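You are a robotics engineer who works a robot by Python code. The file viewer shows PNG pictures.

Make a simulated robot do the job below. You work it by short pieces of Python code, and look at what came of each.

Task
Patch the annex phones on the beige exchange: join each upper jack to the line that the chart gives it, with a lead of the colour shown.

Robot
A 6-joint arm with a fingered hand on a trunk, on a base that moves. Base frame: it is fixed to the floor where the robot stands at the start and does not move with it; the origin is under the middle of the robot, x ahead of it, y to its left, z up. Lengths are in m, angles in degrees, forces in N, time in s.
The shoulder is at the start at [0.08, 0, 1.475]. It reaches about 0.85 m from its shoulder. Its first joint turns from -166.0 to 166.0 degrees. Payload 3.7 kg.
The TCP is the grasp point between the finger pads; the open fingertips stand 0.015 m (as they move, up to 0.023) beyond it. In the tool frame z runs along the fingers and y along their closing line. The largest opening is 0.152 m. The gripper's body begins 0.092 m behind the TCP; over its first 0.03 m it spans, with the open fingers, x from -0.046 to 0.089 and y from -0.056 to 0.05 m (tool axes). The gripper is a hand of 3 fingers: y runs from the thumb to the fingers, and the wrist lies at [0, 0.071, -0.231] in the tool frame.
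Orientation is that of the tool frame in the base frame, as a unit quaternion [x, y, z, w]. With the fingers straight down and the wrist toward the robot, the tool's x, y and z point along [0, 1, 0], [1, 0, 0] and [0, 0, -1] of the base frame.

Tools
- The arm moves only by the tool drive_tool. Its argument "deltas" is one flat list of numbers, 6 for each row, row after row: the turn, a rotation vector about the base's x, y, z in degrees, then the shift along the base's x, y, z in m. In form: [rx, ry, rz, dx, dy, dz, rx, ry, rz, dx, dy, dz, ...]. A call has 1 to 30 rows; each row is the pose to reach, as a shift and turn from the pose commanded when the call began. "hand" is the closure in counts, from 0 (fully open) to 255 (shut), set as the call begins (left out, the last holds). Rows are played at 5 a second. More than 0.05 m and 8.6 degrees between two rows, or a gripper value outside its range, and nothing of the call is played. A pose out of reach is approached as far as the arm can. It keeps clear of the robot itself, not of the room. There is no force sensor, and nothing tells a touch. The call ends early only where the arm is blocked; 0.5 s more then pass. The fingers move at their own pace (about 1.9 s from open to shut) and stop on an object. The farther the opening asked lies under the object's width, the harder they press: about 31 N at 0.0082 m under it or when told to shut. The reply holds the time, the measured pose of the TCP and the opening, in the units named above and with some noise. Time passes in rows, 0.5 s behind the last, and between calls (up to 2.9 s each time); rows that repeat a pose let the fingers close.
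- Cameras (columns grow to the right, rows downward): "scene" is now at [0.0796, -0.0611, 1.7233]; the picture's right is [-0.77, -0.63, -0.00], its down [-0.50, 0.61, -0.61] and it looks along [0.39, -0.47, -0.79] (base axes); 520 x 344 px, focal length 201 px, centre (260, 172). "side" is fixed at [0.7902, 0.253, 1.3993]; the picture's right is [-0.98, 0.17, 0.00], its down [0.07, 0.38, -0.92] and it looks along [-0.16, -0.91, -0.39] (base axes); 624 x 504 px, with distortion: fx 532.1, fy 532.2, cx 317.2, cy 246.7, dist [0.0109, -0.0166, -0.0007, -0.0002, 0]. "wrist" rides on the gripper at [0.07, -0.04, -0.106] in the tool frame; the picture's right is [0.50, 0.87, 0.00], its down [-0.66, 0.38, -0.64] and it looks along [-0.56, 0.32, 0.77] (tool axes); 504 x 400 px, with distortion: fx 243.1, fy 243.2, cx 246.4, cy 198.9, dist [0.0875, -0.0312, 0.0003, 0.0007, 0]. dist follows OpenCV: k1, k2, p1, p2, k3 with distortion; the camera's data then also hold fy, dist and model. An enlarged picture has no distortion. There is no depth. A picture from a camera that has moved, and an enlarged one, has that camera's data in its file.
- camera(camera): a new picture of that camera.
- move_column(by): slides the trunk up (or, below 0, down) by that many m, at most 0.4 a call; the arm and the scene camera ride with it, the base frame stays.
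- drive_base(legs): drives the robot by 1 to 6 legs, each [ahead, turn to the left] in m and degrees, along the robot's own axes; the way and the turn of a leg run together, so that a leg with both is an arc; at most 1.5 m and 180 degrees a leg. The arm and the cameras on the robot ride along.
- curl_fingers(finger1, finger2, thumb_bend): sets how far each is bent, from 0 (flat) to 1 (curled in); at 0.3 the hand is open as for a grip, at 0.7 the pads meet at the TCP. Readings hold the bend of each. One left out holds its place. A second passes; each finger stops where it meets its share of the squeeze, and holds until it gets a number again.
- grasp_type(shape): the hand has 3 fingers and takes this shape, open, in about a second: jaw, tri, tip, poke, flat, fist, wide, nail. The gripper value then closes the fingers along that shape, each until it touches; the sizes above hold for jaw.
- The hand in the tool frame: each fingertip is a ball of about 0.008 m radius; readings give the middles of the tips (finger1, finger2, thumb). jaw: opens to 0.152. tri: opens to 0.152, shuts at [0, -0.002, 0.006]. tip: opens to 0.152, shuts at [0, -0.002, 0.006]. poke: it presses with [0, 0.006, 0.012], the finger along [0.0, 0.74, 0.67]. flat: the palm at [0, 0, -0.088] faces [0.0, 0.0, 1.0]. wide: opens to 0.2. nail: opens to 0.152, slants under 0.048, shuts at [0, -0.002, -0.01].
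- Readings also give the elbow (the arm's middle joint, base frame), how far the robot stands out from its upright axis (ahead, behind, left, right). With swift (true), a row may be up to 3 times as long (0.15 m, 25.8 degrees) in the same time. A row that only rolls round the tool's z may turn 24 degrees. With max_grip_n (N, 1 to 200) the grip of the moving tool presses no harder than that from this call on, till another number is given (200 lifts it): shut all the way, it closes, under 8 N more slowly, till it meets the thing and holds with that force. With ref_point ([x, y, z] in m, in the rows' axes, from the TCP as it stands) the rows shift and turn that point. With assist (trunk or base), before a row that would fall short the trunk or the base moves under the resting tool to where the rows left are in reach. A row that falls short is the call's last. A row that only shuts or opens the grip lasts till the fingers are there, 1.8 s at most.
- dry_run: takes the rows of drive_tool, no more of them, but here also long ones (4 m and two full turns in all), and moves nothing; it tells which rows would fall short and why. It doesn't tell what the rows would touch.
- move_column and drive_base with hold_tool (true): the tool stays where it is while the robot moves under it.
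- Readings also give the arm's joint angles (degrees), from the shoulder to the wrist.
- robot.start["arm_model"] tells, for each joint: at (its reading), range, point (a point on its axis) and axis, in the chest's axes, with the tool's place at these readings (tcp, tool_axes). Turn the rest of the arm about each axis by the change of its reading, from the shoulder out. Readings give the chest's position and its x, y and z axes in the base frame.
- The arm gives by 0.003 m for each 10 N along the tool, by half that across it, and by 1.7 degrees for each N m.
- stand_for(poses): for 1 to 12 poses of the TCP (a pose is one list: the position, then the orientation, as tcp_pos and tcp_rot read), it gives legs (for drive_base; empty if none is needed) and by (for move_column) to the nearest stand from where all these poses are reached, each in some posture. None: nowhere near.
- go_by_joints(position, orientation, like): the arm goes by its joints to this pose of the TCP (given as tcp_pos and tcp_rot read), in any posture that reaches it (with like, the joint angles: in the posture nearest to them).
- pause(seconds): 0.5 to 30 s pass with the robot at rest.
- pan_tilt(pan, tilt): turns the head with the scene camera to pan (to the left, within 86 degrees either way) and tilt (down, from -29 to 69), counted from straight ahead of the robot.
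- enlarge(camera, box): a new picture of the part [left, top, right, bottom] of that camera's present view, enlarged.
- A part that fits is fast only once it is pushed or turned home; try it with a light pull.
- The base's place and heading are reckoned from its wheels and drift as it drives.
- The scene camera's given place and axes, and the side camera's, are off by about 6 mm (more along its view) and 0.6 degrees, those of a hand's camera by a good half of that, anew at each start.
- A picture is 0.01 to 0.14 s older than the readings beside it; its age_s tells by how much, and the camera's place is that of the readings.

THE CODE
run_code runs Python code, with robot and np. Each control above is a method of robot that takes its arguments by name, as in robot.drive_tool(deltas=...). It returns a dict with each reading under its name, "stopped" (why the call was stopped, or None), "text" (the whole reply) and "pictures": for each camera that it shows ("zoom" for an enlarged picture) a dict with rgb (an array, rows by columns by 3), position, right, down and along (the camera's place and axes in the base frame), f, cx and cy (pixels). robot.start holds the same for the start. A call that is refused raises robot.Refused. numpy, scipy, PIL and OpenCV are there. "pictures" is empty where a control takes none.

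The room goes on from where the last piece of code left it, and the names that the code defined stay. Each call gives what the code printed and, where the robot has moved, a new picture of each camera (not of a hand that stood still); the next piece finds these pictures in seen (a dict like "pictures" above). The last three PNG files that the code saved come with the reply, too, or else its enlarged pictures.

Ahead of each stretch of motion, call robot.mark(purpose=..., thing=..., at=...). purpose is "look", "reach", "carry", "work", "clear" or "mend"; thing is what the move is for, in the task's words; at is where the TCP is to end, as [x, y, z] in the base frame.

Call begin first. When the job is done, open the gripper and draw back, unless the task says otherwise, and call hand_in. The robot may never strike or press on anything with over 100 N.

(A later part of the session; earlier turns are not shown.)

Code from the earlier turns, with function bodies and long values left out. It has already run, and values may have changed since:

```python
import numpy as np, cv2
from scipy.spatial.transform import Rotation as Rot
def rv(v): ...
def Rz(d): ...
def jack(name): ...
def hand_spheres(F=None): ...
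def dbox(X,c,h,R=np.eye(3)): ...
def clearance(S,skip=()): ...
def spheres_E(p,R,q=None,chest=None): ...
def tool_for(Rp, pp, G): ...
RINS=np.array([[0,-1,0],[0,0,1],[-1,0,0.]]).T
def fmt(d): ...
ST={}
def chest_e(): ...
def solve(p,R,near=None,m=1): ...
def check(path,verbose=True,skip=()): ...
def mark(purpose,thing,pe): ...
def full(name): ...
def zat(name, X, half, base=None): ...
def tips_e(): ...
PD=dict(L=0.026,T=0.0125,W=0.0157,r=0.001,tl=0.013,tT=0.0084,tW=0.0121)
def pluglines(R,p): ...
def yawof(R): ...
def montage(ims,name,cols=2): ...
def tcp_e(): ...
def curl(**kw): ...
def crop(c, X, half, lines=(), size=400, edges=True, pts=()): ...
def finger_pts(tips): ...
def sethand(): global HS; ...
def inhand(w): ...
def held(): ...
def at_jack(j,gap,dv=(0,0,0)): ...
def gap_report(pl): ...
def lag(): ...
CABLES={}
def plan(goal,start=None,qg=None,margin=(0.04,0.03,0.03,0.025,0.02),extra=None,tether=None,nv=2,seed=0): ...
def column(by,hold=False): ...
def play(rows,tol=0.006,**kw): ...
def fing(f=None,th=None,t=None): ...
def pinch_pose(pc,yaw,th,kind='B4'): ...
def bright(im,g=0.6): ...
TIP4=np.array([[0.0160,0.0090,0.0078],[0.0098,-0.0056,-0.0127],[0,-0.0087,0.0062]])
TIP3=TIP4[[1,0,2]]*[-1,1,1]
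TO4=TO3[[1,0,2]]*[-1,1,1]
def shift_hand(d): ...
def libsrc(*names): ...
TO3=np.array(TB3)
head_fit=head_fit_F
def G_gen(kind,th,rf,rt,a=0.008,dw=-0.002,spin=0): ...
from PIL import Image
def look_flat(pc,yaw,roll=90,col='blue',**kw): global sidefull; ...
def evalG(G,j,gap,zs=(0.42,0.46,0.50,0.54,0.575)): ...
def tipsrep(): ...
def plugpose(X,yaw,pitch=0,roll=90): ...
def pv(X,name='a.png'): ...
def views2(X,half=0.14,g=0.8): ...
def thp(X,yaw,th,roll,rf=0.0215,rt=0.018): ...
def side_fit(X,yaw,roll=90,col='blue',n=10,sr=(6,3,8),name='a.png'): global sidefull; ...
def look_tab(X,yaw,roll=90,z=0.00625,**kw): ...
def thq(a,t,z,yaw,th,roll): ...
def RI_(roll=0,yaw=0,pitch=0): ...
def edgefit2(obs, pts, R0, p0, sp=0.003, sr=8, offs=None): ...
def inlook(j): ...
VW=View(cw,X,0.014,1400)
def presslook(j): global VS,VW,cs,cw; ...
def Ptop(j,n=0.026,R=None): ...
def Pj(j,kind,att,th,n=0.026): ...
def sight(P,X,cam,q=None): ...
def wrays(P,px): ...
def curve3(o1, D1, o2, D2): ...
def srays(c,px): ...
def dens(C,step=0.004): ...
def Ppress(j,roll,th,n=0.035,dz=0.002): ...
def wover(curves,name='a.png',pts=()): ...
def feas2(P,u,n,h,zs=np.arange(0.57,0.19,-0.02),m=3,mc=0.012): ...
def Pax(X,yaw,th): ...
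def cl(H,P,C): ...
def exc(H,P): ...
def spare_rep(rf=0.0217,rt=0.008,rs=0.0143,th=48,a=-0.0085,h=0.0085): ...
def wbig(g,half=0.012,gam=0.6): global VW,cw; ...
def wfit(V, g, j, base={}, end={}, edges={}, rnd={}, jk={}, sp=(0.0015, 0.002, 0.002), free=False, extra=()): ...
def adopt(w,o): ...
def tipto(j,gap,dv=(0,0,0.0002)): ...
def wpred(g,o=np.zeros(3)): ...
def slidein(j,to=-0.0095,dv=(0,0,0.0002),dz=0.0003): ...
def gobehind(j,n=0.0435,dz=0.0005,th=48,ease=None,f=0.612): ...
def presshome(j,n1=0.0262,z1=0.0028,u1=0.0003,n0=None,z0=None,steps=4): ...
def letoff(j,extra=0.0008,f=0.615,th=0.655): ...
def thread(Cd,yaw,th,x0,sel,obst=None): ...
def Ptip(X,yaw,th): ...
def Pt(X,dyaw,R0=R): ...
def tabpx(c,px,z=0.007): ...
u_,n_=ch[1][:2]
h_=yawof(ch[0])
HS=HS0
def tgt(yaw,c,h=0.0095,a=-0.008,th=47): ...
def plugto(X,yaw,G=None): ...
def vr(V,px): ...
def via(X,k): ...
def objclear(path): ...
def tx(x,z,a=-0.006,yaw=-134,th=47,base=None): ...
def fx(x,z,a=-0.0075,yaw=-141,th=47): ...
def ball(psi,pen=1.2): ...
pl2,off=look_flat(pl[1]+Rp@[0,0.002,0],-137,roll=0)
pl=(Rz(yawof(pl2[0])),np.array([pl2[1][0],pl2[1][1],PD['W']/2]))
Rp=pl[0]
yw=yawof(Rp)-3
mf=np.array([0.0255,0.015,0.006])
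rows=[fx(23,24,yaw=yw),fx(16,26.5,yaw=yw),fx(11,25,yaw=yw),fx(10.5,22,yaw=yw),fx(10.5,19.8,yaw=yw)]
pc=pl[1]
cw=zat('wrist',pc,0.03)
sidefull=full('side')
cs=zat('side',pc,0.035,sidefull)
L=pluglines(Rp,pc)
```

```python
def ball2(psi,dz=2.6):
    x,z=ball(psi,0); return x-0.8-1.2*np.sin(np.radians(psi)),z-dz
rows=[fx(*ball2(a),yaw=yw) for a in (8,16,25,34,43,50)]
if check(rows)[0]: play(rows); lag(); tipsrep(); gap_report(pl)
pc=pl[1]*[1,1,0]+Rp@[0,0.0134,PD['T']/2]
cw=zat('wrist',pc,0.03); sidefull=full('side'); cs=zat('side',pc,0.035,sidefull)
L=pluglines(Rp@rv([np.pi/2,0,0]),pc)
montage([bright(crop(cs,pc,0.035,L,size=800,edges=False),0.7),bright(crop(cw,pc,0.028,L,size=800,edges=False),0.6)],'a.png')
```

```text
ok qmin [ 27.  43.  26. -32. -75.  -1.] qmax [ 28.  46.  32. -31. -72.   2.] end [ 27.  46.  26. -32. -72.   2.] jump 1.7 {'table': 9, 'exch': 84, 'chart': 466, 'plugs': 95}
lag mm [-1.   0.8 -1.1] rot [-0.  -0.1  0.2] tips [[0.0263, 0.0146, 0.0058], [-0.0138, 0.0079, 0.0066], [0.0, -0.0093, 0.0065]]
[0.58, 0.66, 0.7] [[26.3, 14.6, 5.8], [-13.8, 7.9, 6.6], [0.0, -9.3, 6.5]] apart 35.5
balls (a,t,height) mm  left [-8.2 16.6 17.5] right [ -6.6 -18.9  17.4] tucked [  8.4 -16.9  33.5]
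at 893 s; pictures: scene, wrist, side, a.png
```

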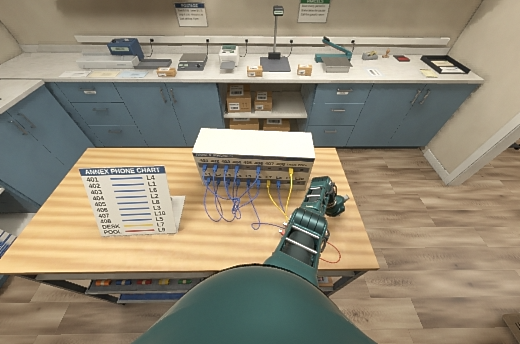

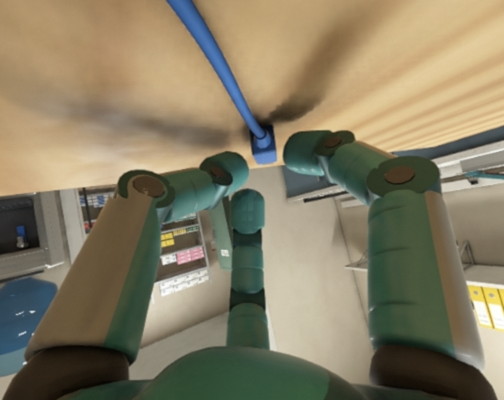

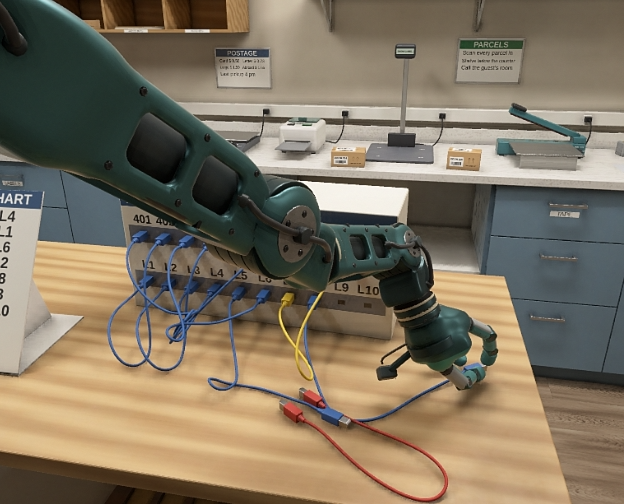

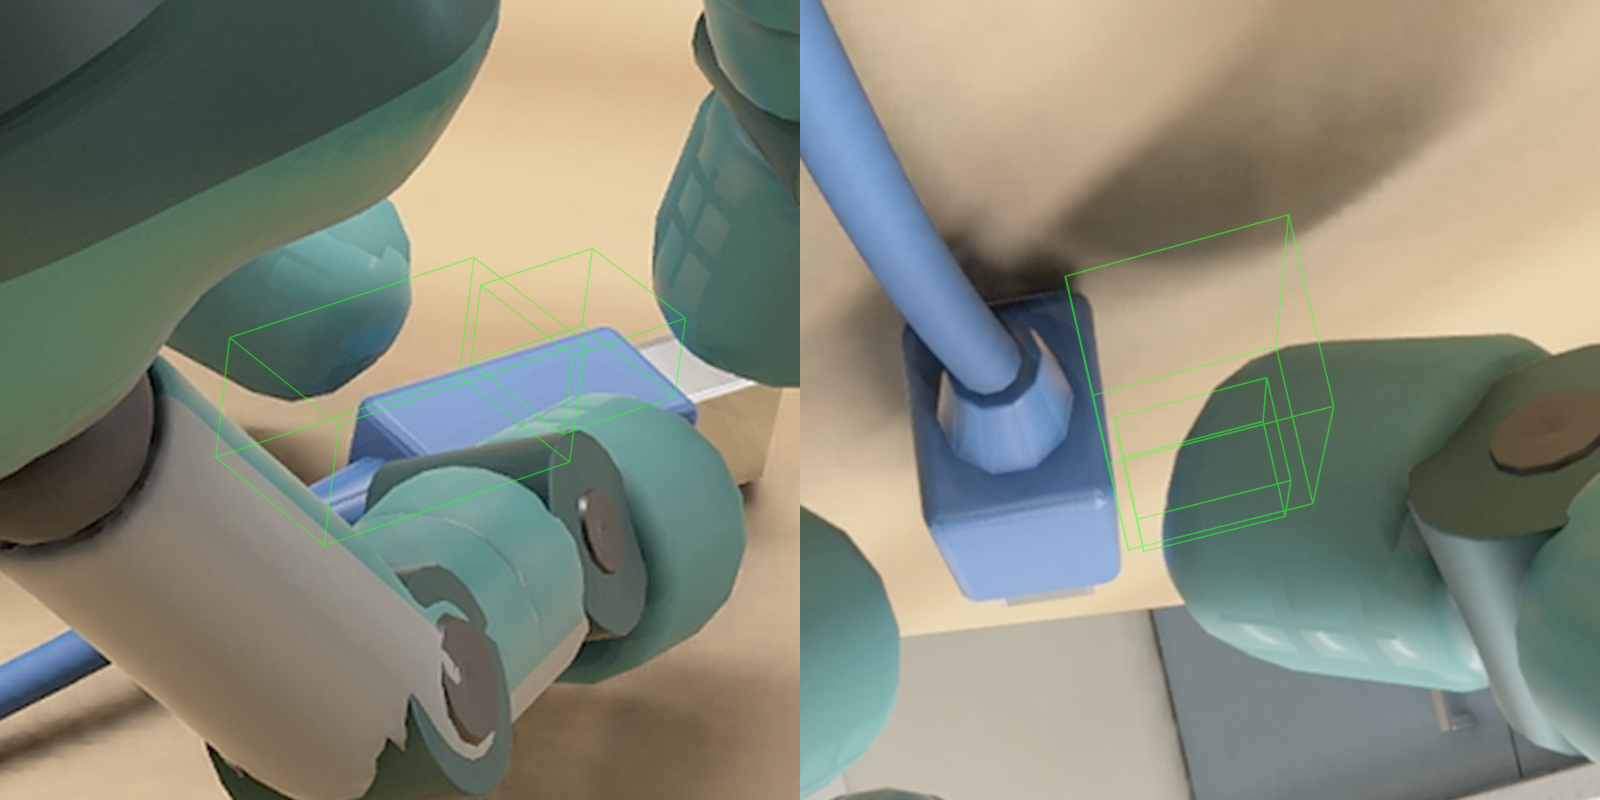

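```python
import types
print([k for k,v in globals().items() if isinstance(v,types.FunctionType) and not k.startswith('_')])
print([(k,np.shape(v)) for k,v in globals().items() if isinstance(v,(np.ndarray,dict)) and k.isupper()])
print({k:len(v) for k,v in CABLES.items()})
```

```text
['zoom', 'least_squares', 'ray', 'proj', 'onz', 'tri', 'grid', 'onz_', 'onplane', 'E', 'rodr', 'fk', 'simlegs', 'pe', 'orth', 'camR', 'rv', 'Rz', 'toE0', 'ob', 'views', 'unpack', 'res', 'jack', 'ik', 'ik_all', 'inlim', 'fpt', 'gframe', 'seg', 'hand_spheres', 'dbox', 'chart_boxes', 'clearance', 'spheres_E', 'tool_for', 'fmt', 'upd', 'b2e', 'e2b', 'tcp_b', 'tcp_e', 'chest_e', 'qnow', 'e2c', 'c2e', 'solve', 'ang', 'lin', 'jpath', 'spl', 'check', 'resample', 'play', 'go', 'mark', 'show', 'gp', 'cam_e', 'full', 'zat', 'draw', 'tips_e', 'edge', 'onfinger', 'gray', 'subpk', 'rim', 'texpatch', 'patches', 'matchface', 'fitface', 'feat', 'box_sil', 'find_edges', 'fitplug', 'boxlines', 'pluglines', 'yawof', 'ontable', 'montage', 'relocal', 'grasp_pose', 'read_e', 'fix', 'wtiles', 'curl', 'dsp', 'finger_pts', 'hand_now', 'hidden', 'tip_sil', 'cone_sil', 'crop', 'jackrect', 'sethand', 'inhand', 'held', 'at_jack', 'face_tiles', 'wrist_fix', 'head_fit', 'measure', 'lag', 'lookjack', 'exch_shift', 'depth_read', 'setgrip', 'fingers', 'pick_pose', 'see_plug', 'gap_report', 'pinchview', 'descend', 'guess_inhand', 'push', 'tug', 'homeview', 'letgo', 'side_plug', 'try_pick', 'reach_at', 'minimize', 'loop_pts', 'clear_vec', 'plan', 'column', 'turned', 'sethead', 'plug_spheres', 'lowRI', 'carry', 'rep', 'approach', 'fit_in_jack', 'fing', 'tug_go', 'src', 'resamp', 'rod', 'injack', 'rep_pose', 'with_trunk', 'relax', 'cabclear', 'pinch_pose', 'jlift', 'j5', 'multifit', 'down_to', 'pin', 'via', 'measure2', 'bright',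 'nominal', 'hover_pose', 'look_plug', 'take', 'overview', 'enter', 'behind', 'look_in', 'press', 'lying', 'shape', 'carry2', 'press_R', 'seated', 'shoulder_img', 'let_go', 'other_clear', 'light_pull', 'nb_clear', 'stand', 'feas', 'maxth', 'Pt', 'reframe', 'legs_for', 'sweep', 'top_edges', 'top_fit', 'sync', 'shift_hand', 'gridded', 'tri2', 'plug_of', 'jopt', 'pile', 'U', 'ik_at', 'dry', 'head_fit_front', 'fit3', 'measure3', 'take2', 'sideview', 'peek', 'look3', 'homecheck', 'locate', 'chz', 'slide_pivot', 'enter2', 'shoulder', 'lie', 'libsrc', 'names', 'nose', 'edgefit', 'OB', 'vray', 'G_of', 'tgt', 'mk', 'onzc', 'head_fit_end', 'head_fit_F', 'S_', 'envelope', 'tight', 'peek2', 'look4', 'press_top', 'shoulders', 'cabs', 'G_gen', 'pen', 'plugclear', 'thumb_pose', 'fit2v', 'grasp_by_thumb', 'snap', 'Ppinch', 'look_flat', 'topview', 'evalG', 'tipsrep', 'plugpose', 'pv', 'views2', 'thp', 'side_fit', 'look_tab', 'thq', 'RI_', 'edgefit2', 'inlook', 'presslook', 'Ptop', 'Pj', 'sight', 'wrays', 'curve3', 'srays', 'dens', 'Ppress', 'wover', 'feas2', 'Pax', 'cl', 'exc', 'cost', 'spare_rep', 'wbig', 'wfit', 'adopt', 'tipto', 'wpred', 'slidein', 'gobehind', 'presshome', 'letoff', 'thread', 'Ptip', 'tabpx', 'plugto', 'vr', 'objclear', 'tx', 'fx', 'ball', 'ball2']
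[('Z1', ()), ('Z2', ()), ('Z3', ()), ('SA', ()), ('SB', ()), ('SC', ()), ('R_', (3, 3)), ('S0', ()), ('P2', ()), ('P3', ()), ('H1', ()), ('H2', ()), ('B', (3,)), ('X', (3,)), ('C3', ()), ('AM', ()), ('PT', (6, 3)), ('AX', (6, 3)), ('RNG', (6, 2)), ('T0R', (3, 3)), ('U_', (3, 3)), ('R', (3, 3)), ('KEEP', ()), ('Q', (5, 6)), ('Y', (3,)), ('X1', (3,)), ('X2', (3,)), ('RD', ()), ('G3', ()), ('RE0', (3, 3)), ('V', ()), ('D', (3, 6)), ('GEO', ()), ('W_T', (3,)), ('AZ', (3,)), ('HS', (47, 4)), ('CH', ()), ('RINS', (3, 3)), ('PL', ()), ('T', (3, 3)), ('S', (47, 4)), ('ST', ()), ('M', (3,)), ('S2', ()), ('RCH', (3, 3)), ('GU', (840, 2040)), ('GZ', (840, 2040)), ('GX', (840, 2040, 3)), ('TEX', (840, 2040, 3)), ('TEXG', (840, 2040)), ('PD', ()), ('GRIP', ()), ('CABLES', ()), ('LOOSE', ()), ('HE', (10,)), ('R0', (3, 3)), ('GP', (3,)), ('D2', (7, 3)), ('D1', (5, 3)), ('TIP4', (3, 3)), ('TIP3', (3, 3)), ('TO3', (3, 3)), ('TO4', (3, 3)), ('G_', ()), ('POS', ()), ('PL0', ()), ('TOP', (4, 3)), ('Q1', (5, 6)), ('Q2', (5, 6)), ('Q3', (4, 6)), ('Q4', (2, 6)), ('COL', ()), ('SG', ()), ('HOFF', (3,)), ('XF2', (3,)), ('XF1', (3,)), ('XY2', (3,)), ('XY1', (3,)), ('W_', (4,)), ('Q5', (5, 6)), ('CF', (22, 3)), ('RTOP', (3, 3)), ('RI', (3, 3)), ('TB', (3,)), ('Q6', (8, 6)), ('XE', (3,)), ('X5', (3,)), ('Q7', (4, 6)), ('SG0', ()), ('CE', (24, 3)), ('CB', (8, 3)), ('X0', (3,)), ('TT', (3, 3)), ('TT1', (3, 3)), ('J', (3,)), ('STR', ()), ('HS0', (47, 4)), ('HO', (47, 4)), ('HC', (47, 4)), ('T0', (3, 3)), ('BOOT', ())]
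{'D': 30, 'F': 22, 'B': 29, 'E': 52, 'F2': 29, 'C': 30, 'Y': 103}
at 893 s; pictures: none, as the robot has not moved
```

```python
print(TIP3,TO3,TIP4); print(CABLES['C'][::3].round(3).tolist())
HSk=HS.copy()
for tips in (TIP3,):
  HS=hand_spheres(finger_pts(tips))
  for th in (44,48,52,56):
    o=[]
    for roll in (-10,0,10):
        G=G_gen('B3',th,0.0195,0.008,a=0.008,dw=-0.002); Rr=rv([0,np.radians(roll),0])
        out=[]
        for n in (0.0137+0.0127+0.006,0.0137+0.0127-0.0065):
            P=tool_for(Rr@RINS,jack('405')+[0,n,0],G); S=spheres_E(*P)
            d=np.minimum(dbox(S[:,:3],jack('406')+[0,0.0137,0],np.array([0.00715,0.0137,0.00625])),dbox(S[:,:3],jack('406')+[0,0.032,0],np.array([0.0035,0.005,0.0035])))-S[:,3]
            out.append((round(d.min()*1e3,1),round(1e3*clearance(S)['exch']),round(1e3*cl(HS[:-2],P,dens(CABLES['C'][:12])))))
        o.append((roll,[(float(a),b,c) for a,b,c in out]))
    print(th,o)
HS=HSk
b,fh=head_fit(); hb=b.moved(*fh); ctr=np.array([0.25,0.09,0.1]); cH=zat('scene',ctr,0.16,hb).moved(*fh)
Image.fromarray(bright(crop(cH,ctr,0.15,size=1100,edges=False,pts=list(CABLES['C'])),0.8)).save('a.png')
```

```text
[[-0.0098 -0.0056 -0.0127]
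 [-0.016   0.009   0.0078]
 [-0.     -0.0087  0.0062]] [[ 0.003   0.0017 -0.004 ]
 [-0.0168  0.0097  0.0075]
 [ 0.     -0.0078  0.0062]] [[ 0.016   0.009   0.0078]
 [ 0.0098 -0.0056 -0.0127]
 [ 0.     -0.0087  0.0062]]
[[0.454, 0.04, 0.152], [0.461, 0.065, 0.143], [0.459, 0.088, 0.134], [0.449, 0.109, 0.125], [0.434, 0.126, 0.117], [0.414, 0.139, 0.109], [0.392, 0.148, 0.101], [0.369, 0.151, 0.093], [0.347, 0.147, 0.085], [0.326, 0.137, 0.078]]
44 [(-10, [(-3.2, 30, 176), (-8.6, 18, 176)]), (0, [(1.1, 30, 177), (-2.9, 18, 178)]), (10, [(7.5, 30, 175), (3.5, 18, 175)])]
48 [(-10, [(-0.6, 32, 176), (-8.6, 19, 176)]), (0, [(3.0, 32, 177), (-1.2, 19, 178)]), (10, [(8.8, 32, 175), (4.4, 19, 175)])]
52 [(-10, [(2.1, 32, 176), (-8.4, 19, 176)]), (0, [(5.1, 32, 177), (-1.1, 19, 178)]), (10, [(10.3, 32, 174), (5.8, 19, 173)])]
56 [(-10, [(4.7, 32, 175), (-6.9, 19, 176)]), (0, [(7.4, 32, 177), (-0.5, 19, 176)]), (10, [(12.1, 32, 173), (6.5, 19, 172)])]
face: n 76 inl 76 med 0.18 rot [-0.07 -0.09  0.15] shift mm [-1.33  5.42  0.79]
at 893 s; pictures: a.png
```

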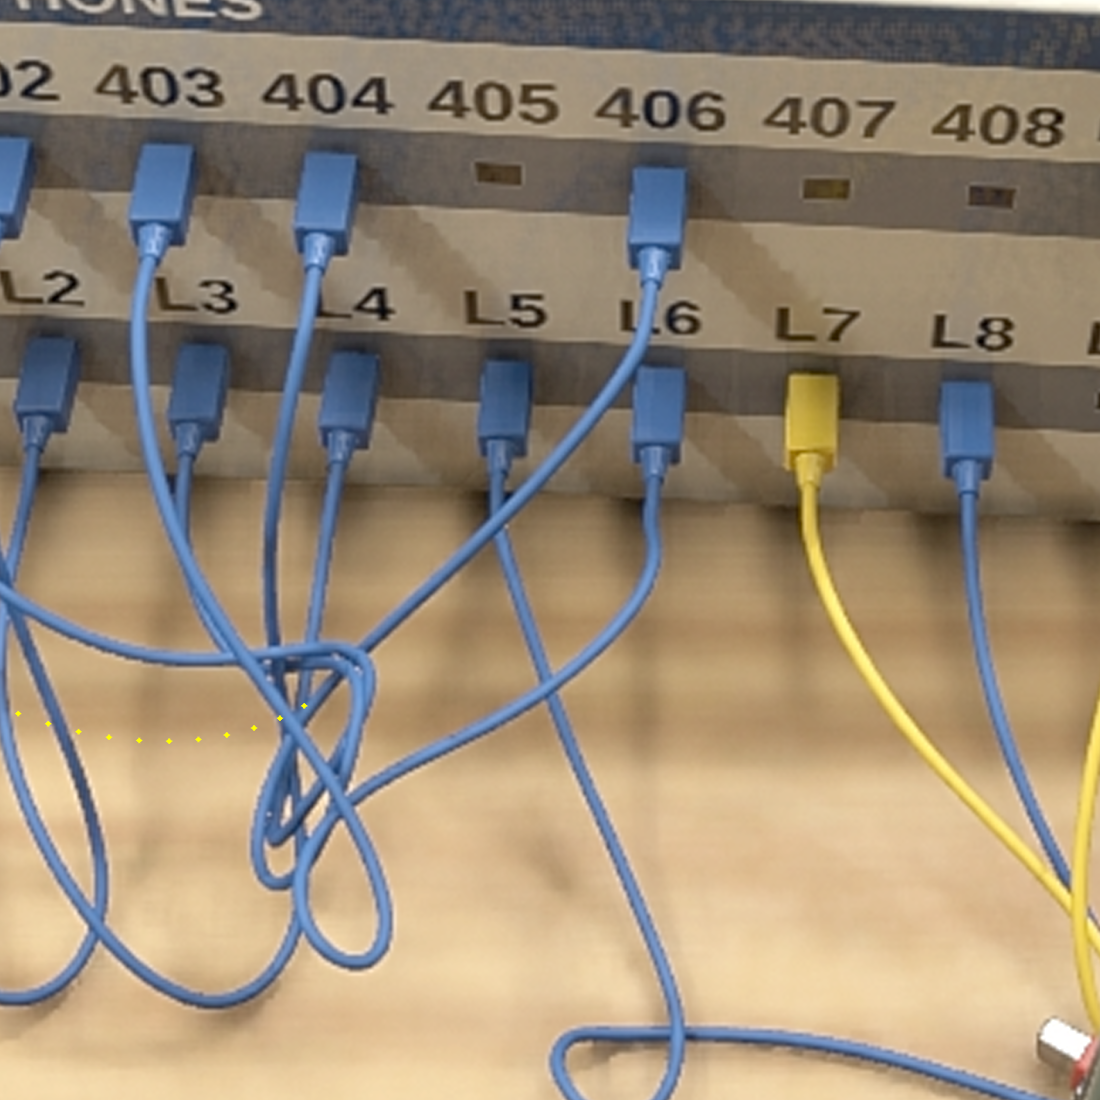

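```python
HSk=HS.copy()
for j in ('POOL','L10','L9','407'):
    for th in (44,48,56):
        HS=hand_spheres(finger_pts(TO4)); a=feas2(Pj(j,'B4','side',th),u_,n_,h_); a2=feas2(Pj(j,'B4','side',th,n=0.05),u_,n_,h_); c=feas2(Pj(j,'B4','top',th),u_,n_,h_); c2=feas2(Pj(j,'B4','top',th,n=0.05),u_,n_,h_)
        HS=hand_spheres(finger_pts(TIP3)); b_=feas2(Pj(j,'B3','side',th),u_,n_,h_); b2=feas2(Pj(j,'B3','side',th,n=0.05),u_,n_,h_)
        print(j,th,'B4 side',a,a2,'| B3 side',b_,b2,'| B4 top',c,c2)
HS=HSk
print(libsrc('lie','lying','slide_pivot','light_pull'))
```

```text
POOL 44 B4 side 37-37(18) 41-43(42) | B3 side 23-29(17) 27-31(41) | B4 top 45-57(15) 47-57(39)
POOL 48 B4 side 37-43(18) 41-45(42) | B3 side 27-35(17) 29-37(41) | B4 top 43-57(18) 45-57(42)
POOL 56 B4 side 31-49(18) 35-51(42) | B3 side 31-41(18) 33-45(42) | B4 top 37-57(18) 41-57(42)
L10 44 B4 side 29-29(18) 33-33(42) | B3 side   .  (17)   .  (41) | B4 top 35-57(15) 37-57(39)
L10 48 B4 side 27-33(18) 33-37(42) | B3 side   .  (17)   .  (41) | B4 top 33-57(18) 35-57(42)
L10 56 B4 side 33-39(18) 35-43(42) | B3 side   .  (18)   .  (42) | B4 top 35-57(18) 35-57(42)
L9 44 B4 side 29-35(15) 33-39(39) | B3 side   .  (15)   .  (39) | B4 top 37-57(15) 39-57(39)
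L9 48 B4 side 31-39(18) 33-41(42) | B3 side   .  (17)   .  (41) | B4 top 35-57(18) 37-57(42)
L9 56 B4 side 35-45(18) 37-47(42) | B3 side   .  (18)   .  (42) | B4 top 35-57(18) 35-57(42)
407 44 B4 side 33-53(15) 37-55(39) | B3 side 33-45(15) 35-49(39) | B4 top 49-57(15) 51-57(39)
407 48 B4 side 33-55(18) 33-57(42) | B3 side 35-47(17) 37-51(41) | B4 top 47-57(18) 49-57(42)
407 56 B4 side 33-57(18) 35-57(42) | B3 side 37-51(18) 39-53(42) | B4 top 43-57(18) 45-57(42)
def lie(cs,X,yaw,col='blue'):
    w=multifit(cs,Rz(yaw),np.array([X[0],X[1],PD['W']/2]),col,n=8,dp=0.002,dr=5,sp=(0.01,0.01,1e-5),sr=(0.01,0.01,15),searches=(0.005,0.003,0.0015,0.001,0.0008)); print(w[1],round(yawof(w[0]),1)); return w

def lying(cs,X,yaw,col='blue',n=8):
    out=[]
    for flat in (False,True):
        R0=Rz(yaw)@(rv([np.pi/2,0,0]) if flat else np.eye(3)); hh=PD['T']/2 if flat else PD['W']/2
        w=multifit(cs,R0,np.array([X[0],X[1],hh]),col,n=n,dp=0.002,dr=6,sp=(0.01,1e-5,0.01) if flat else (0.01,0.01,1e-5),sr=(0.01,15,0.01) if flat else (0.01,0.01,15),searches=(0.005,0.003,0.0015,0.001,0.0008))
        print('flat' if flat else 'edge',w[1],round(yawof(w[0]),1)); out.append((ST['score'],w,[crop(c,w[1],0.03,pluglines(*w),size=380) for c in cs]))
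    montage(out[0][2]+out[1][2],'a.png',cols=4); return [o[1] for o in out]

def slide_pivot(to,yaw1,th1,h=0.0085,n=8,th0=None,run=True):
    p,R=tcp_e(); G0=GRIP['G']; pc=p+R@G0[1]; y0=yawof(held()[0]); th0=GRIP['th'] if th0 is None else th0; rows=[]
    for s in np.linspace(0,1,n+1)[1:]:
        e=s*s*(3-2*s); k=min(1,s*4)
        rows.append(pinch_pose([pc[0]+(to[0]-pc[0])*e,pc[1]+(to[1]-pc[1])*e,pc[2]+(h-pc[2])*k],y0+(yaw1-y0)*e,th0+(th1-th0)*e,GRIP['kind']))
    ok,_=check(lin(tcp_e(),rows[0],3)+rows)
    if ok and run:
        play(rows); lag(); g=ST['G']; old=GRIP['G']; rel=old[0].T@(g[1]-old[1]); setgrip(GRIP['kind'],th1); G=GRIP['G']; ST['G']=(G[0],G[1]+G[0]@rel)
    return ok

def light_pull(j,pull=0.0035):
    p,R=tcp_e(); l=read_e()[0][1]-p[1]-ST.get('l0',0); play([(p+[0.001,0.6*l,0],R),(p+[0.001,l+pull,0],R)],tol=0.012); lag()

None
at 893 s; pictures: none, as the robot has not moved
```

```python
pl2,off=look_flat(pl[1]+Rp@[0.003,-0.001,0],-139,roll=0)
shift_hand(off); pl=(Rz(yawof(pl2[0])),np.array([pl2[1][0],pl2[1][1],PD['W']/2])); Rp=pl[0]; yw=yawof(Rp)
rows=[tgt(yw-4,0.003,h=0.014,a=-0.0085,th=48),tgt(yw-5,0.002,h=0.011,a=-0.009,th=48),tgt(yw-5,0.0006,h=0.0103,a=-0.009,th=48)]
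print(check(rows))
```

```text
score 84.3 [-0.135   0.0638  0.0076] yaw -141.3 tilt [ 4.7 -0.3  0. ] off [[-0.0, -0.0, -0.0], [0.1, 0.5, 0.7]]
tips (a,t,z) [[-10.4, 16.0, 18.1], [7.6, -16.8, 34.1], [-7.3, -19.4, 18.1]]
out of reach [-0.1348  0.0779  0.0224]
(False, {})
at 893 s; pictures: a.png
```

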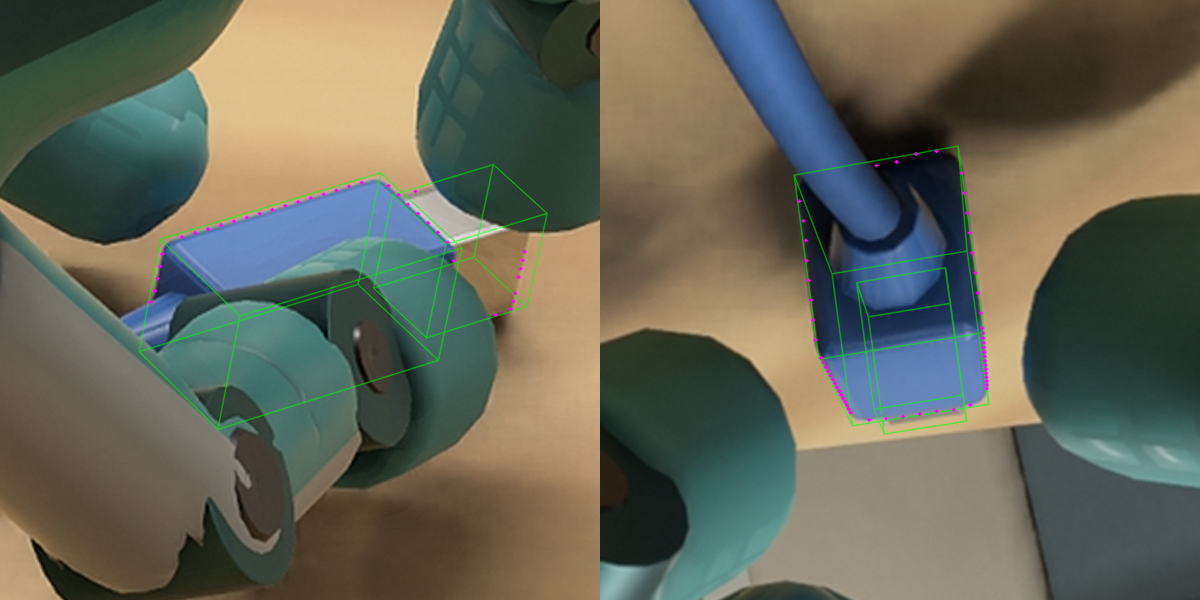

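```python
mf=np.array([0.0262,0.0148,0.006])
def gx(x,z,a=-0.0075,yaw=None,th=47):
    Rt=pinch_pose([0,0,0],yw-1 if yaw is None else yaw,th)[1]
    return (pl[1]*[1,1,0]+Rp@[a,PD['T']/2-x*1e-3+0.0005,z*1e-3]-Rt@mf,Rt)
rows=[gx(-9.3,15.5,a=-0.009),gx(-8,13.3,a=-0.0085),gx(-5.5,13.6,a=-0.008),gx(-3,14.2),gx(-0.5,14.2),gx(2,13.3),gx(4.2,12.2)]
print(check(rows))
for dz in (0.01,0.02,0.03): print(dz,[None if q is None else round(q[2]) for q in [solve(P[0]+[0,0,dz],P[1],m=0) for P in rows+[gx(4.2,10)]]])
```

```text
out of reach [-0.139   0.079   0.0226]
LIMIT qmin [ 27.  49.  18. -33. -68.   5.] qmax [ 27.  49.  18. -33. -68.   5.] end [ 27.  49.  18. -33. -68.   5.] jump 10.8 {'table': 7, 'exch': 84, 'chart': 469, 'plugs': 94}
(False, {'table': np.float64(0.007153787477600187), 'exch': np.float64(0.08363691592075766), 'chart': np.float64(0.4690745352680295), 'plugs': np.float64(0.09383876536079112)})
0.01 [30, 28, 29, 30, 32, 32, 32, 31]
0.02 [36, 35, 35, 36, 37, 38, 38, 37]
0.03 [40, 40, 40, 41, 42, 42, 42, 41]
at 893 s; pictures: none, as the robot has not moved
```

```python
mark('work','blue lead for 405-L8: roll its plug flat',rows[-1][0])
column(-0.022,hold=True); lag()
pl2,off=look_flat(pl[1],yw,roll=0,name=None); shift_hand(off); pl=(Rz(yawof(pl2[0])),np.array([pl2[1][0],pl2[1][1],PD['W']/2])); Rp=pl[0]; yw=yawof(Rp)
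rows=[gx(-9.3,15.5,a=-0.009),gx(-8,13.3,a=-0.0085),gx(-5.5,13.6,a=-0.008),gx(-3,14.2),gx(-0.5,14.2),gx(2,13.3),gx(4.2,12.2)]
if check(rows)[0]: play(rows); lag(); tipsrep(); gap_report(pl)
pc=pl[1]*[1,1,0]+Rp@[0,-0.0134,PD['T']/2]
cw=zat('wrist',pc,0.03); sidefull=full('side'); cs=zat('side',pc,0.035,sidefull)
L=pluglines(Rp@rv([np.pi/2,0,0]),pc)
montage([bright(crop(cs,pc,0.035,L,size=800,edges=False),0.7),bright(crop(cw,pc,0.028,L,size=800,edges=False),0.6)],'a.png')
```

```text
lag mm [-0.2 -0.5 -0.2] rot [-0.  -0.1  0.1] tips [[0.0263, 0.0146, 0.0058], [-0.0138, 0.0079, 0.0066], [0.0, -0.0093, 0.0065]]
score 86.1 [-0.135   0.0646  0.0081] yaw -141.3 tilt [ 4.7 -0.2  0. ] off [[0.0, -0.0, -0.0], [-0.0, 0.2, 0.2]]
tips (a,t,z) [[-9.9, 16.4, 18.4], [8.1, -16.3, 34.4], [-6.8, -19.0, 18.3]]
ok qmin [ 27.  41.  37. -31. -79.  -4.] qmax [ 28.  42.  40. -31. -78.  -2.] end [ 28.  41.  40. -31. -79.  -4.] jump 2.8 {'table': 4, 'exch': 84, 'chart': 460, 'plugs': 94}
lag mm [1.7 2.6 0.2] rot [ 0.  -0.2 -0.1] tips [[0.0248, 0.0139, 0.0073], [-0.0138, 0.0079, 0.0066], [0.0, -0.0093, 0.0065]]
[0.59, 0.66, 0.7] [[24.8, 13.9, 7.3], [-13.8, 7.9, 6.6], [0.0, -9.3, 6.5]] apart 34.0
balls (a,t,height) mm  left [-6.3  1.  11.5] right [ -4.9 -33.   12.2] tucked [ 10.  -30.4  28.2]
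at 896 s; pictures: scene, wrist, side, a.png
```

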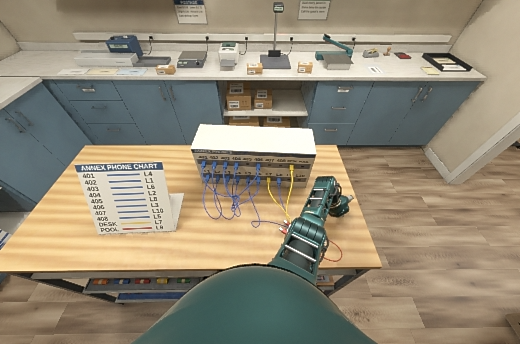

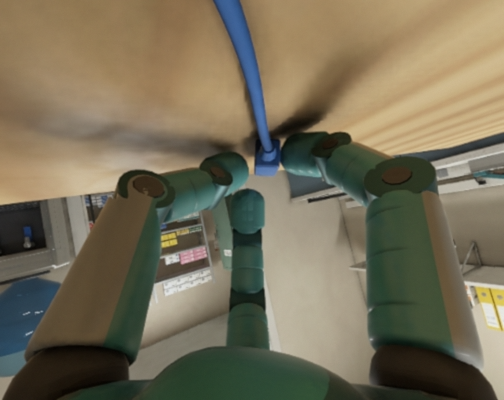

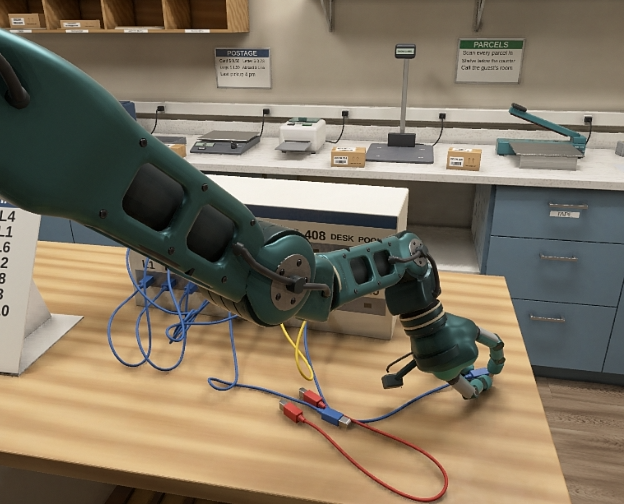

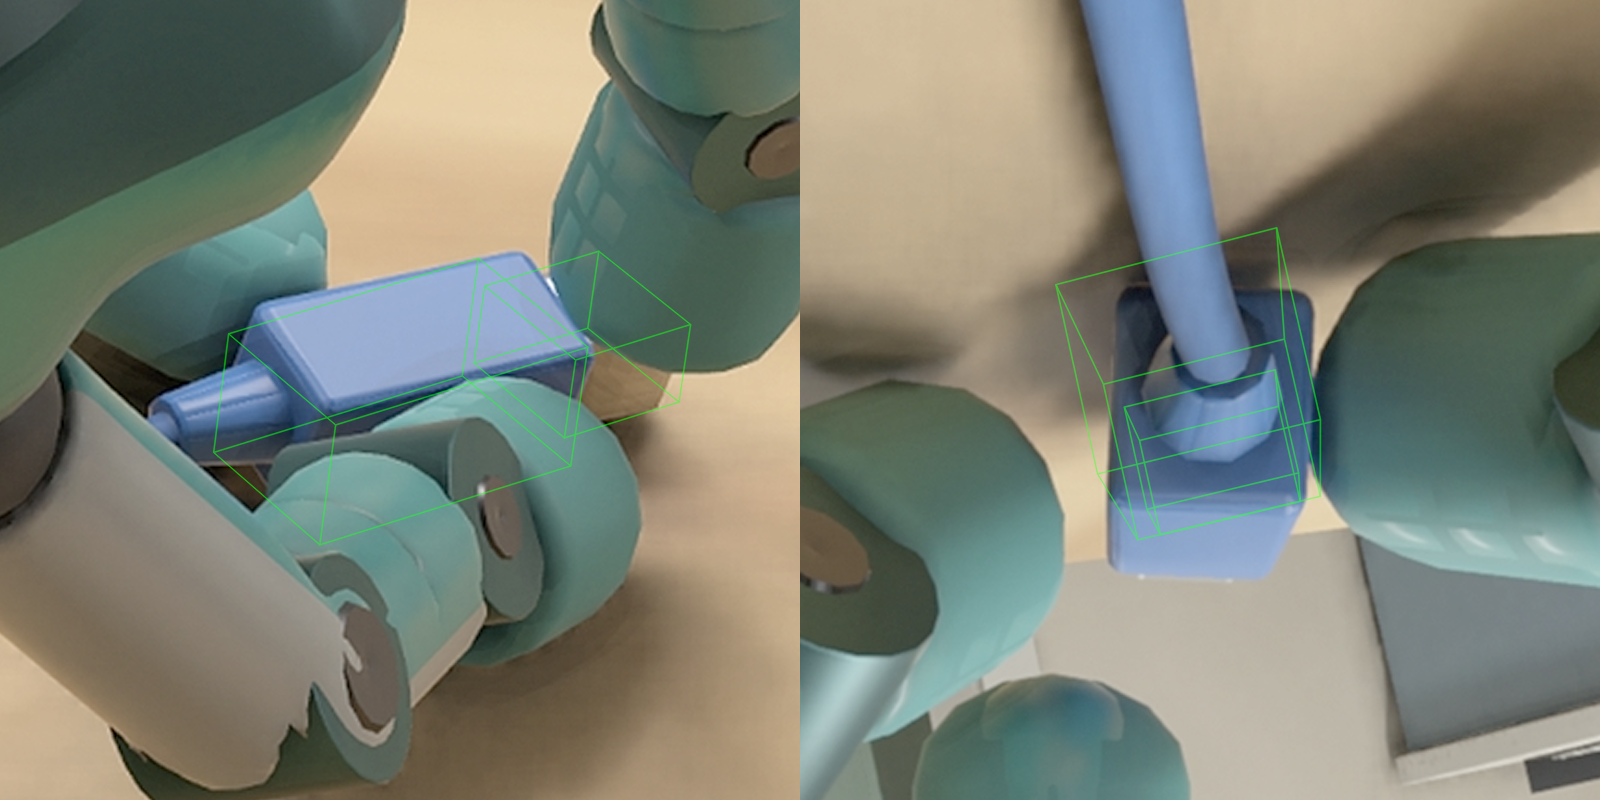

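```python
p,R_=tcp_e(); mark('reach','blue lead for 405-L8: its free plug',p+Rp[:,1]*0.003)
play([(p+Rp@[-0.002,0.002,-0.0008],R_),(p+Rp@[-0.0025,0.003,-0.0016],R_)]); lag()
g=(Rz(yw-2)@rv([np.radians(8),0,0]),pl[1]+Rp@[0,-0.0125,0.0005])
pl2,off=look_flat(g[1],yw-2,roll=8)
```

```text
lag mm [-0.1  0.3  0.5] rot [ 0.  -0.1 -0.2] tips [[0.0248, 0.0145, 0.0063], [-0.0138, 0.0079, 0.0066], [0.0, -0.0093, 0.0065]]
score 77.2 [-0.143   0.0743  0.0079] yaw -148.1 tilt [ 7.7 -0.5  0. ] off [[-0.0, 0.0, -0.0], [0.5, -0.4, -0.4]]
tips (a,t,z) [[-11.5, 16.3, 10.6], [8.8, -13.2, 26.2], [-5.7, -17.5, 10.2]]
at 897 s; pictures: scene, wrist, side, a.png
```

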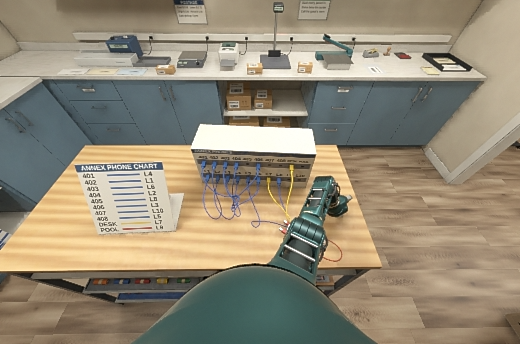

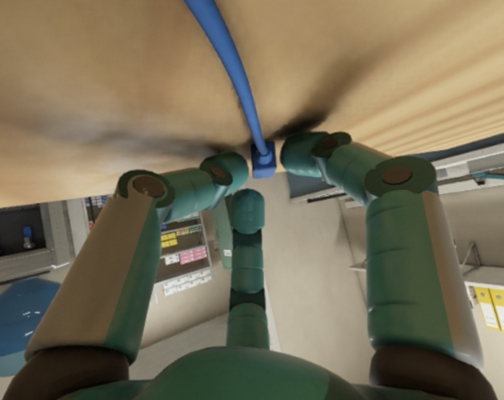

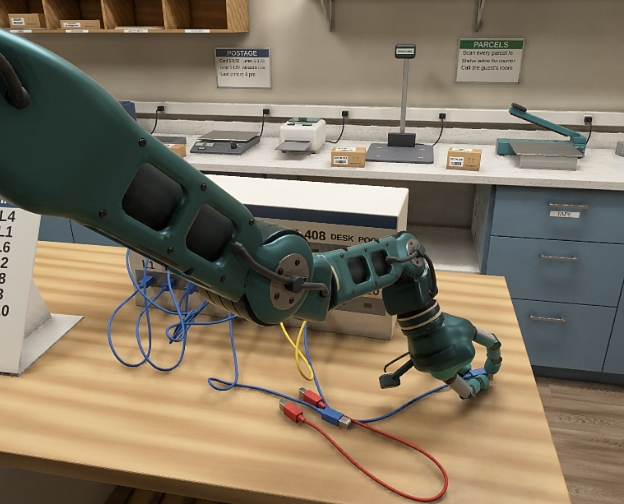

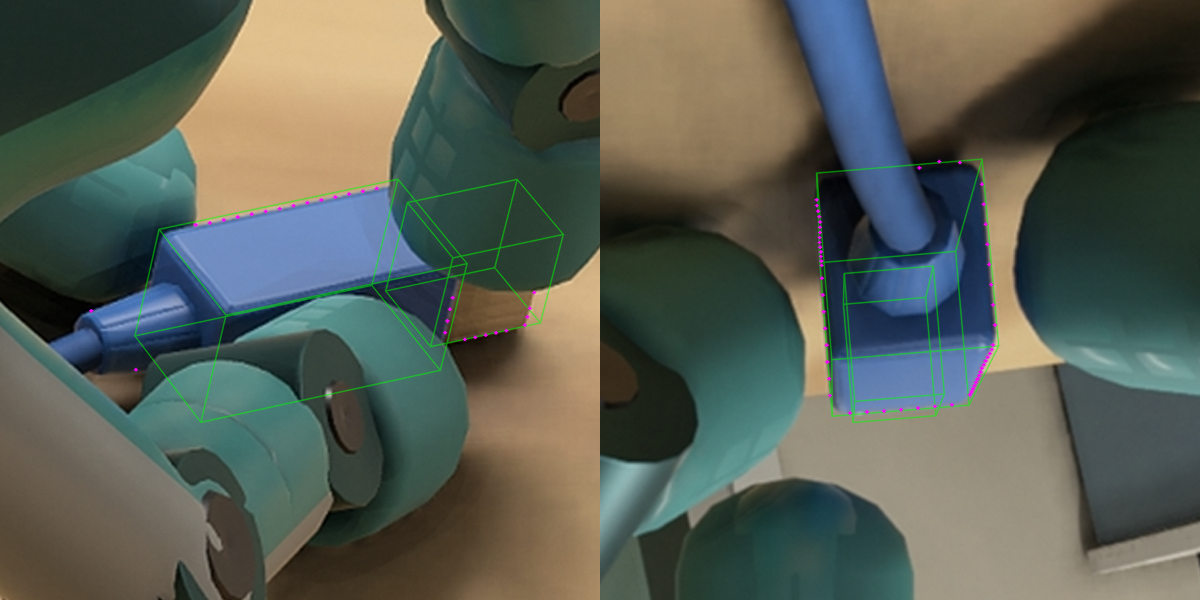

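```python
shift_hand(off); pl=(Rz(-148.1),np.array([pl2[1][0],pl2[1][1],PD['W']/2])); Rp=pl[0]; yw=-148.1
rows=[tgt(-147,0.0026,h=0.0108,a=-0.0075,th=47.5),tgt(-152,0.0012,h=0.0105,a=-0.009,th=47.5)]
if check(rows)[0]:
    play(rows); lag(); gap_report(pl)
    fing(f=0.74,th=0.70); tipsrep(); print(tips_e().round(4))
    mid=tips_e()[[0,2]].mean(0); inhand((pl[0]@rv([0.08,0,0]),pl[1]+Rp[:,1]*((mid-pl[1])@Rp[:,1])))
    g=held(); wbig(g,half=0.014)
```

```text
ok qmin [ 26.  43.  21. -31. -79.   4.] qmax [ 27.  49.  34. -31. -76.  13.] end [ 26.  49.  21. -31. -76.  13.] jump 13.4 {'table': 1, 'exch': 70, 'chart': 459, 'plugs': 78}
lag mm [ 0.5 -1.5  0.2] rot [ 0.1 -0.  -0.4] tips [[0.0248, 0.0145, 0.0063], [-0.0138, 0.0079, 0.0066], [0.0, -0.0093, 0.0065]]
balls (a,t,height) mm  left [-9.3 18.9  9.9] right [ -9.2 -15.5   9.6] tucked [  5.7 -13.7  25.7]
[0.64, 0.66, 0.7] [[16.2, 9.1, 7.8], [-13.8, 7.9, 6.6], [-0.2, -9.0, 7.3]] apart 24.4
[[-0.1325  0.0703  0.0104]
 [-0.1551  0.0829  0.0257]
 [-0.1441  0.0918  0.0093]]
at 899 s; pictures: scene, wrist, side, a.png
```

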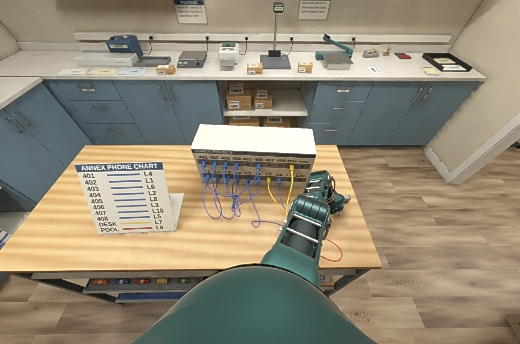

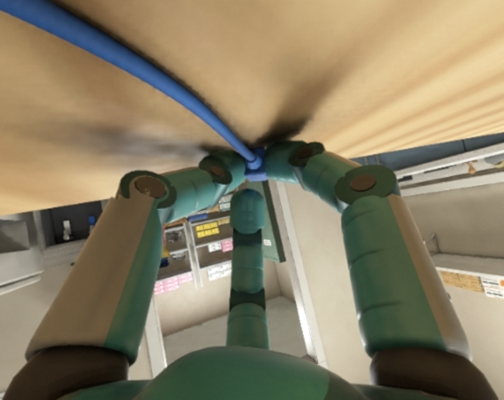

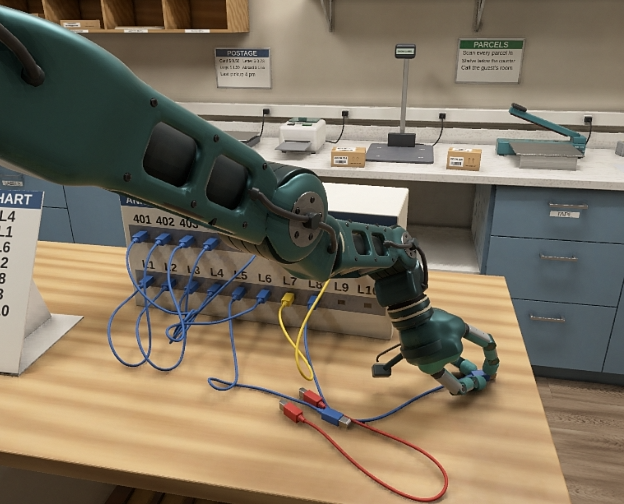

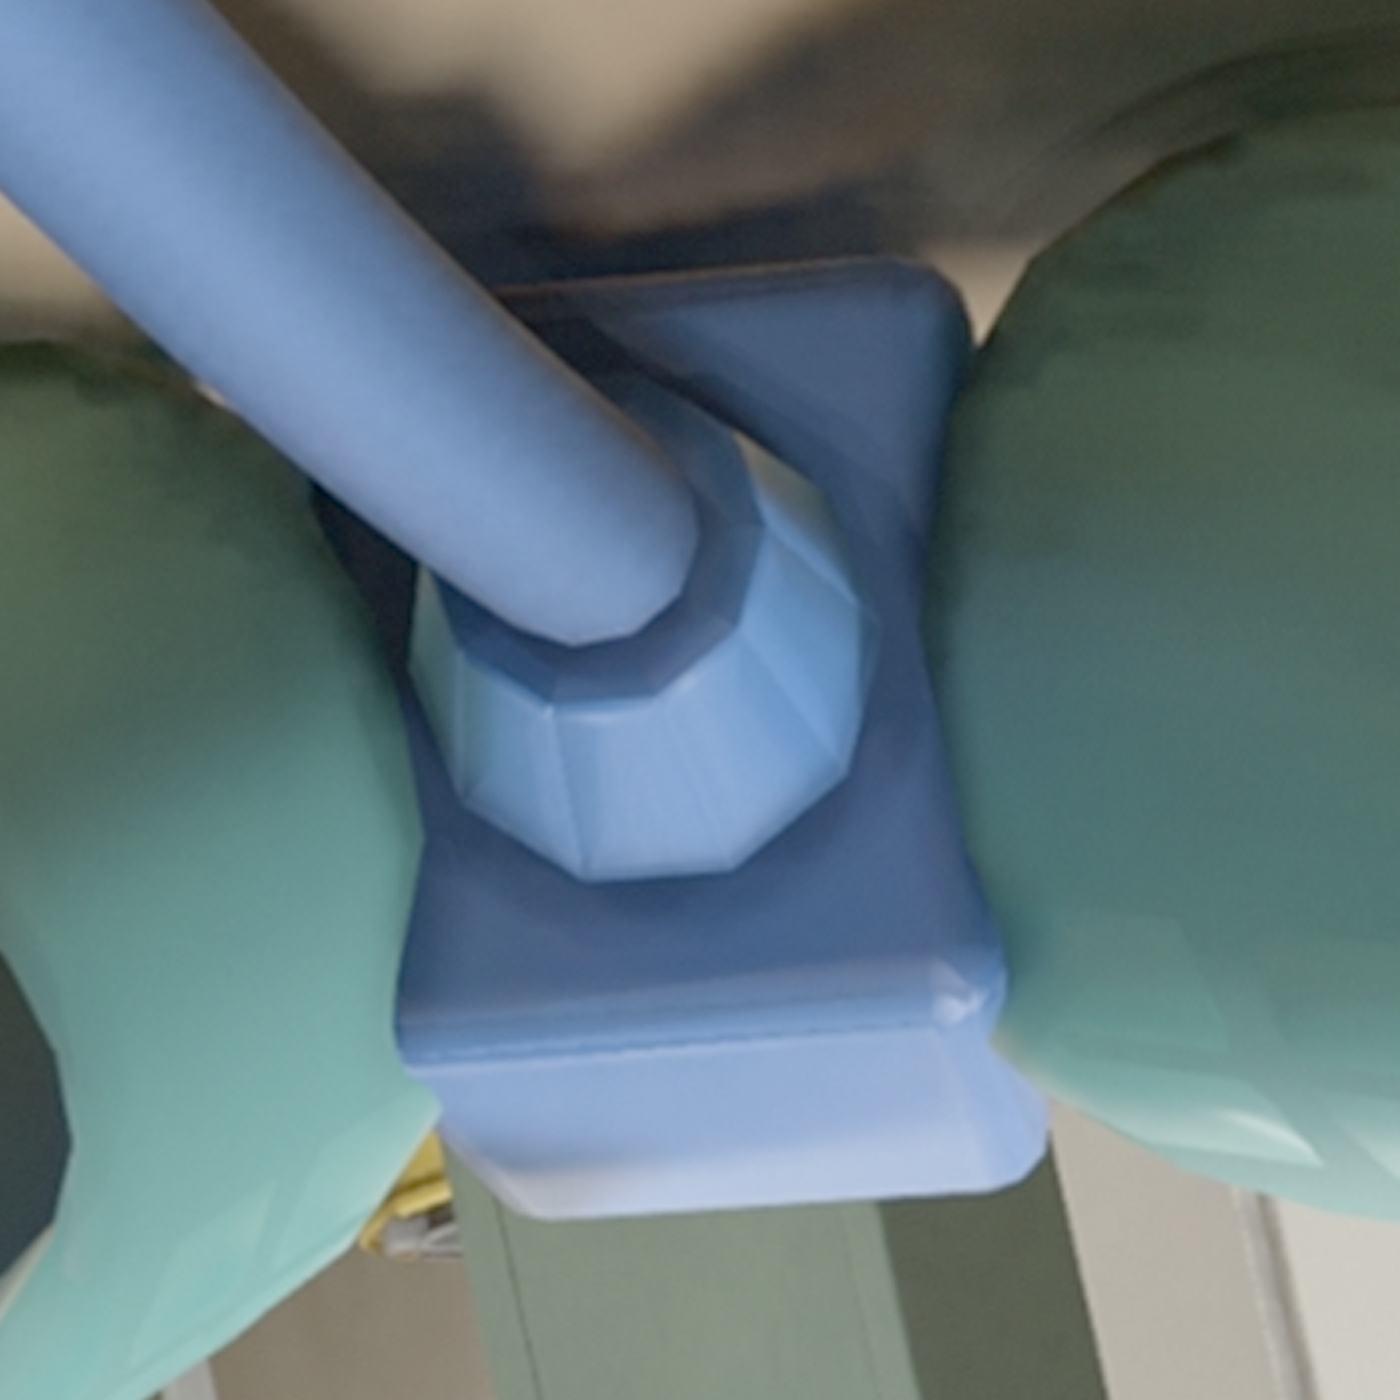

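```python
w,o=wfit(VW,g,'POOL',base={2:(735,872),3:(582,882),4:(462,802),5:(408,662),1:(848,772),0:(879,622),-1:(822,490)},end={2:(657,700),3:(553,707),4:(467,652),1:(738,628),0:(763,525),-1:(735,430)},edges={'-0-':[(540,290),(860,258)],'+0+':[(580,1219),(960,1194)],'0-+':[(452,1145),(510,1203)]},sp=(0.002,0.003,0.002))
print(yawof(w[0]),w[1],Rot.from_matrix(Rz(yawof(w[0])).T@w[0]).as_rotvec(degrees=True).round(1))
inhand(w)
for j in ('POOL','L10'):
  for gap in (0.03,0.008,-0.009):
    P=at_jack(j,gap); print(j,gap,fmt(clearance(spheres_E(*P))), feas2(P,u_,n_,h_,zs=np.arange(0.57,0.19,-0.01),mc=0.01,m=2))
```

```text
res [-0.3, -1.1, 1.4, -0.6, 0.7, 0.4, 0.9, 2.0, -0.2, 0.1, 1.2, 2.0, 1.9, 1.4, -0.1, -0.9, -0.4, -0.5, -1.1, -0.3, 0.0, -0.1, 0.4, -0.0, -2.3, -0.5, 0.8, -0.1, 0.4, 1.5, -0.8, -1.0]
cam off [ 0.   -0.01 -0.02] boot [4.38 2.92 9.51] sd [0.3 0.1 0.1 0.6 0.4 0.3]
   tip-jack [-210.02   65.18 -143.66] angles [-72.8 -51.2 -43.4]
   pinch in plug [[-7.6, 12.4, 0.3], [-7.4, -11.9, 3.0]]
-152.0690646934659 [-0.1449  0.0775  0.0082] [ 8.8 -0.4  0. ]
POOL 0.03 {'table': 103, 'exch': 42, 'chart': 513, 'plugs': 40} 44-51(42)
POOL 0.008 {'table': 103, 'exch': 20, 'chart': 516, 'plugs': 31} 41-48(20)
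POOL -0.009 {'table': 103, 'exch': 3, 'chart': 519, 'plugs': 31} 38-45(3)
L10 0.03 {'table': 13, 'exch': 42, 'chart': 515, 'plugs': 75} 35-42(42)
L10 0.008 {'table': 13, 'exch': 20, 'chart': 517, 'plugs': 66} 32-39(20)
L10 -0.009 {'table': 13, 'exch': 3, 'chart': 518, 'plugs': 63} 29-36(3)
at 899 s; pictures: none, as the robot has not moved
```

```python
by=0.44-chest_e()[1][2]; Pg=at_jack('POOL',0.016,dv=(-0.003,0,0)); Pu=(Pg[0]-[0,0,by],Pg[1]); p,R_=tcp_e()
S=(p+[0.003,0.001,0.012],R_)
path=[(p+[0.0005,0,0.004],R_),S]+plan(Pu,start=S); print(check(path))
P_=np.array([P[0] for P in path]); print(P_[::8].round(3).tolist())
```

```text
plan len 0.27 clear(table,exch,chart,plugs,cables) [ 13.  29. 455.  72.  77.] mid [ 48.  39. 476.  77.  77.] tcp lo [-0.14  0.05  0.03] hi [0.03 0.09 0.24]
ok qmin [  25.   45.   25.  -31. -112.  -54.] qmax [ 45.  54.  44.  55. -78.  11.] end [  45.   49.   43.   55. -110.  -54.] jump 8.2 {'table': 5, 'exch': 29, 'chart': 455, 'plugs': 72}
(np.True_, {'table': np.float64(0.005193255430272745), 'exch': np.float64(0.028697734466676318), 'chart': np.float64(0.4547631234849086), 'plugs': np.float64(0.0715691293179834)})
[[-0.139, 0.087, 0.023], [-0.127, 0.078, 0.052], [-0.111, 0.068, 0.075], [-0.091, 0.062, 0.096], [-0.07, 0.061, 0.116], [-0.05, 0.062, 0.138], [-0.031, 0.062, 0.162], [-0.01, 0.06, 0.189], [0.012, 0.055, 0.216]]
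at 899 s; pictures: none, as the robot has not moved
```

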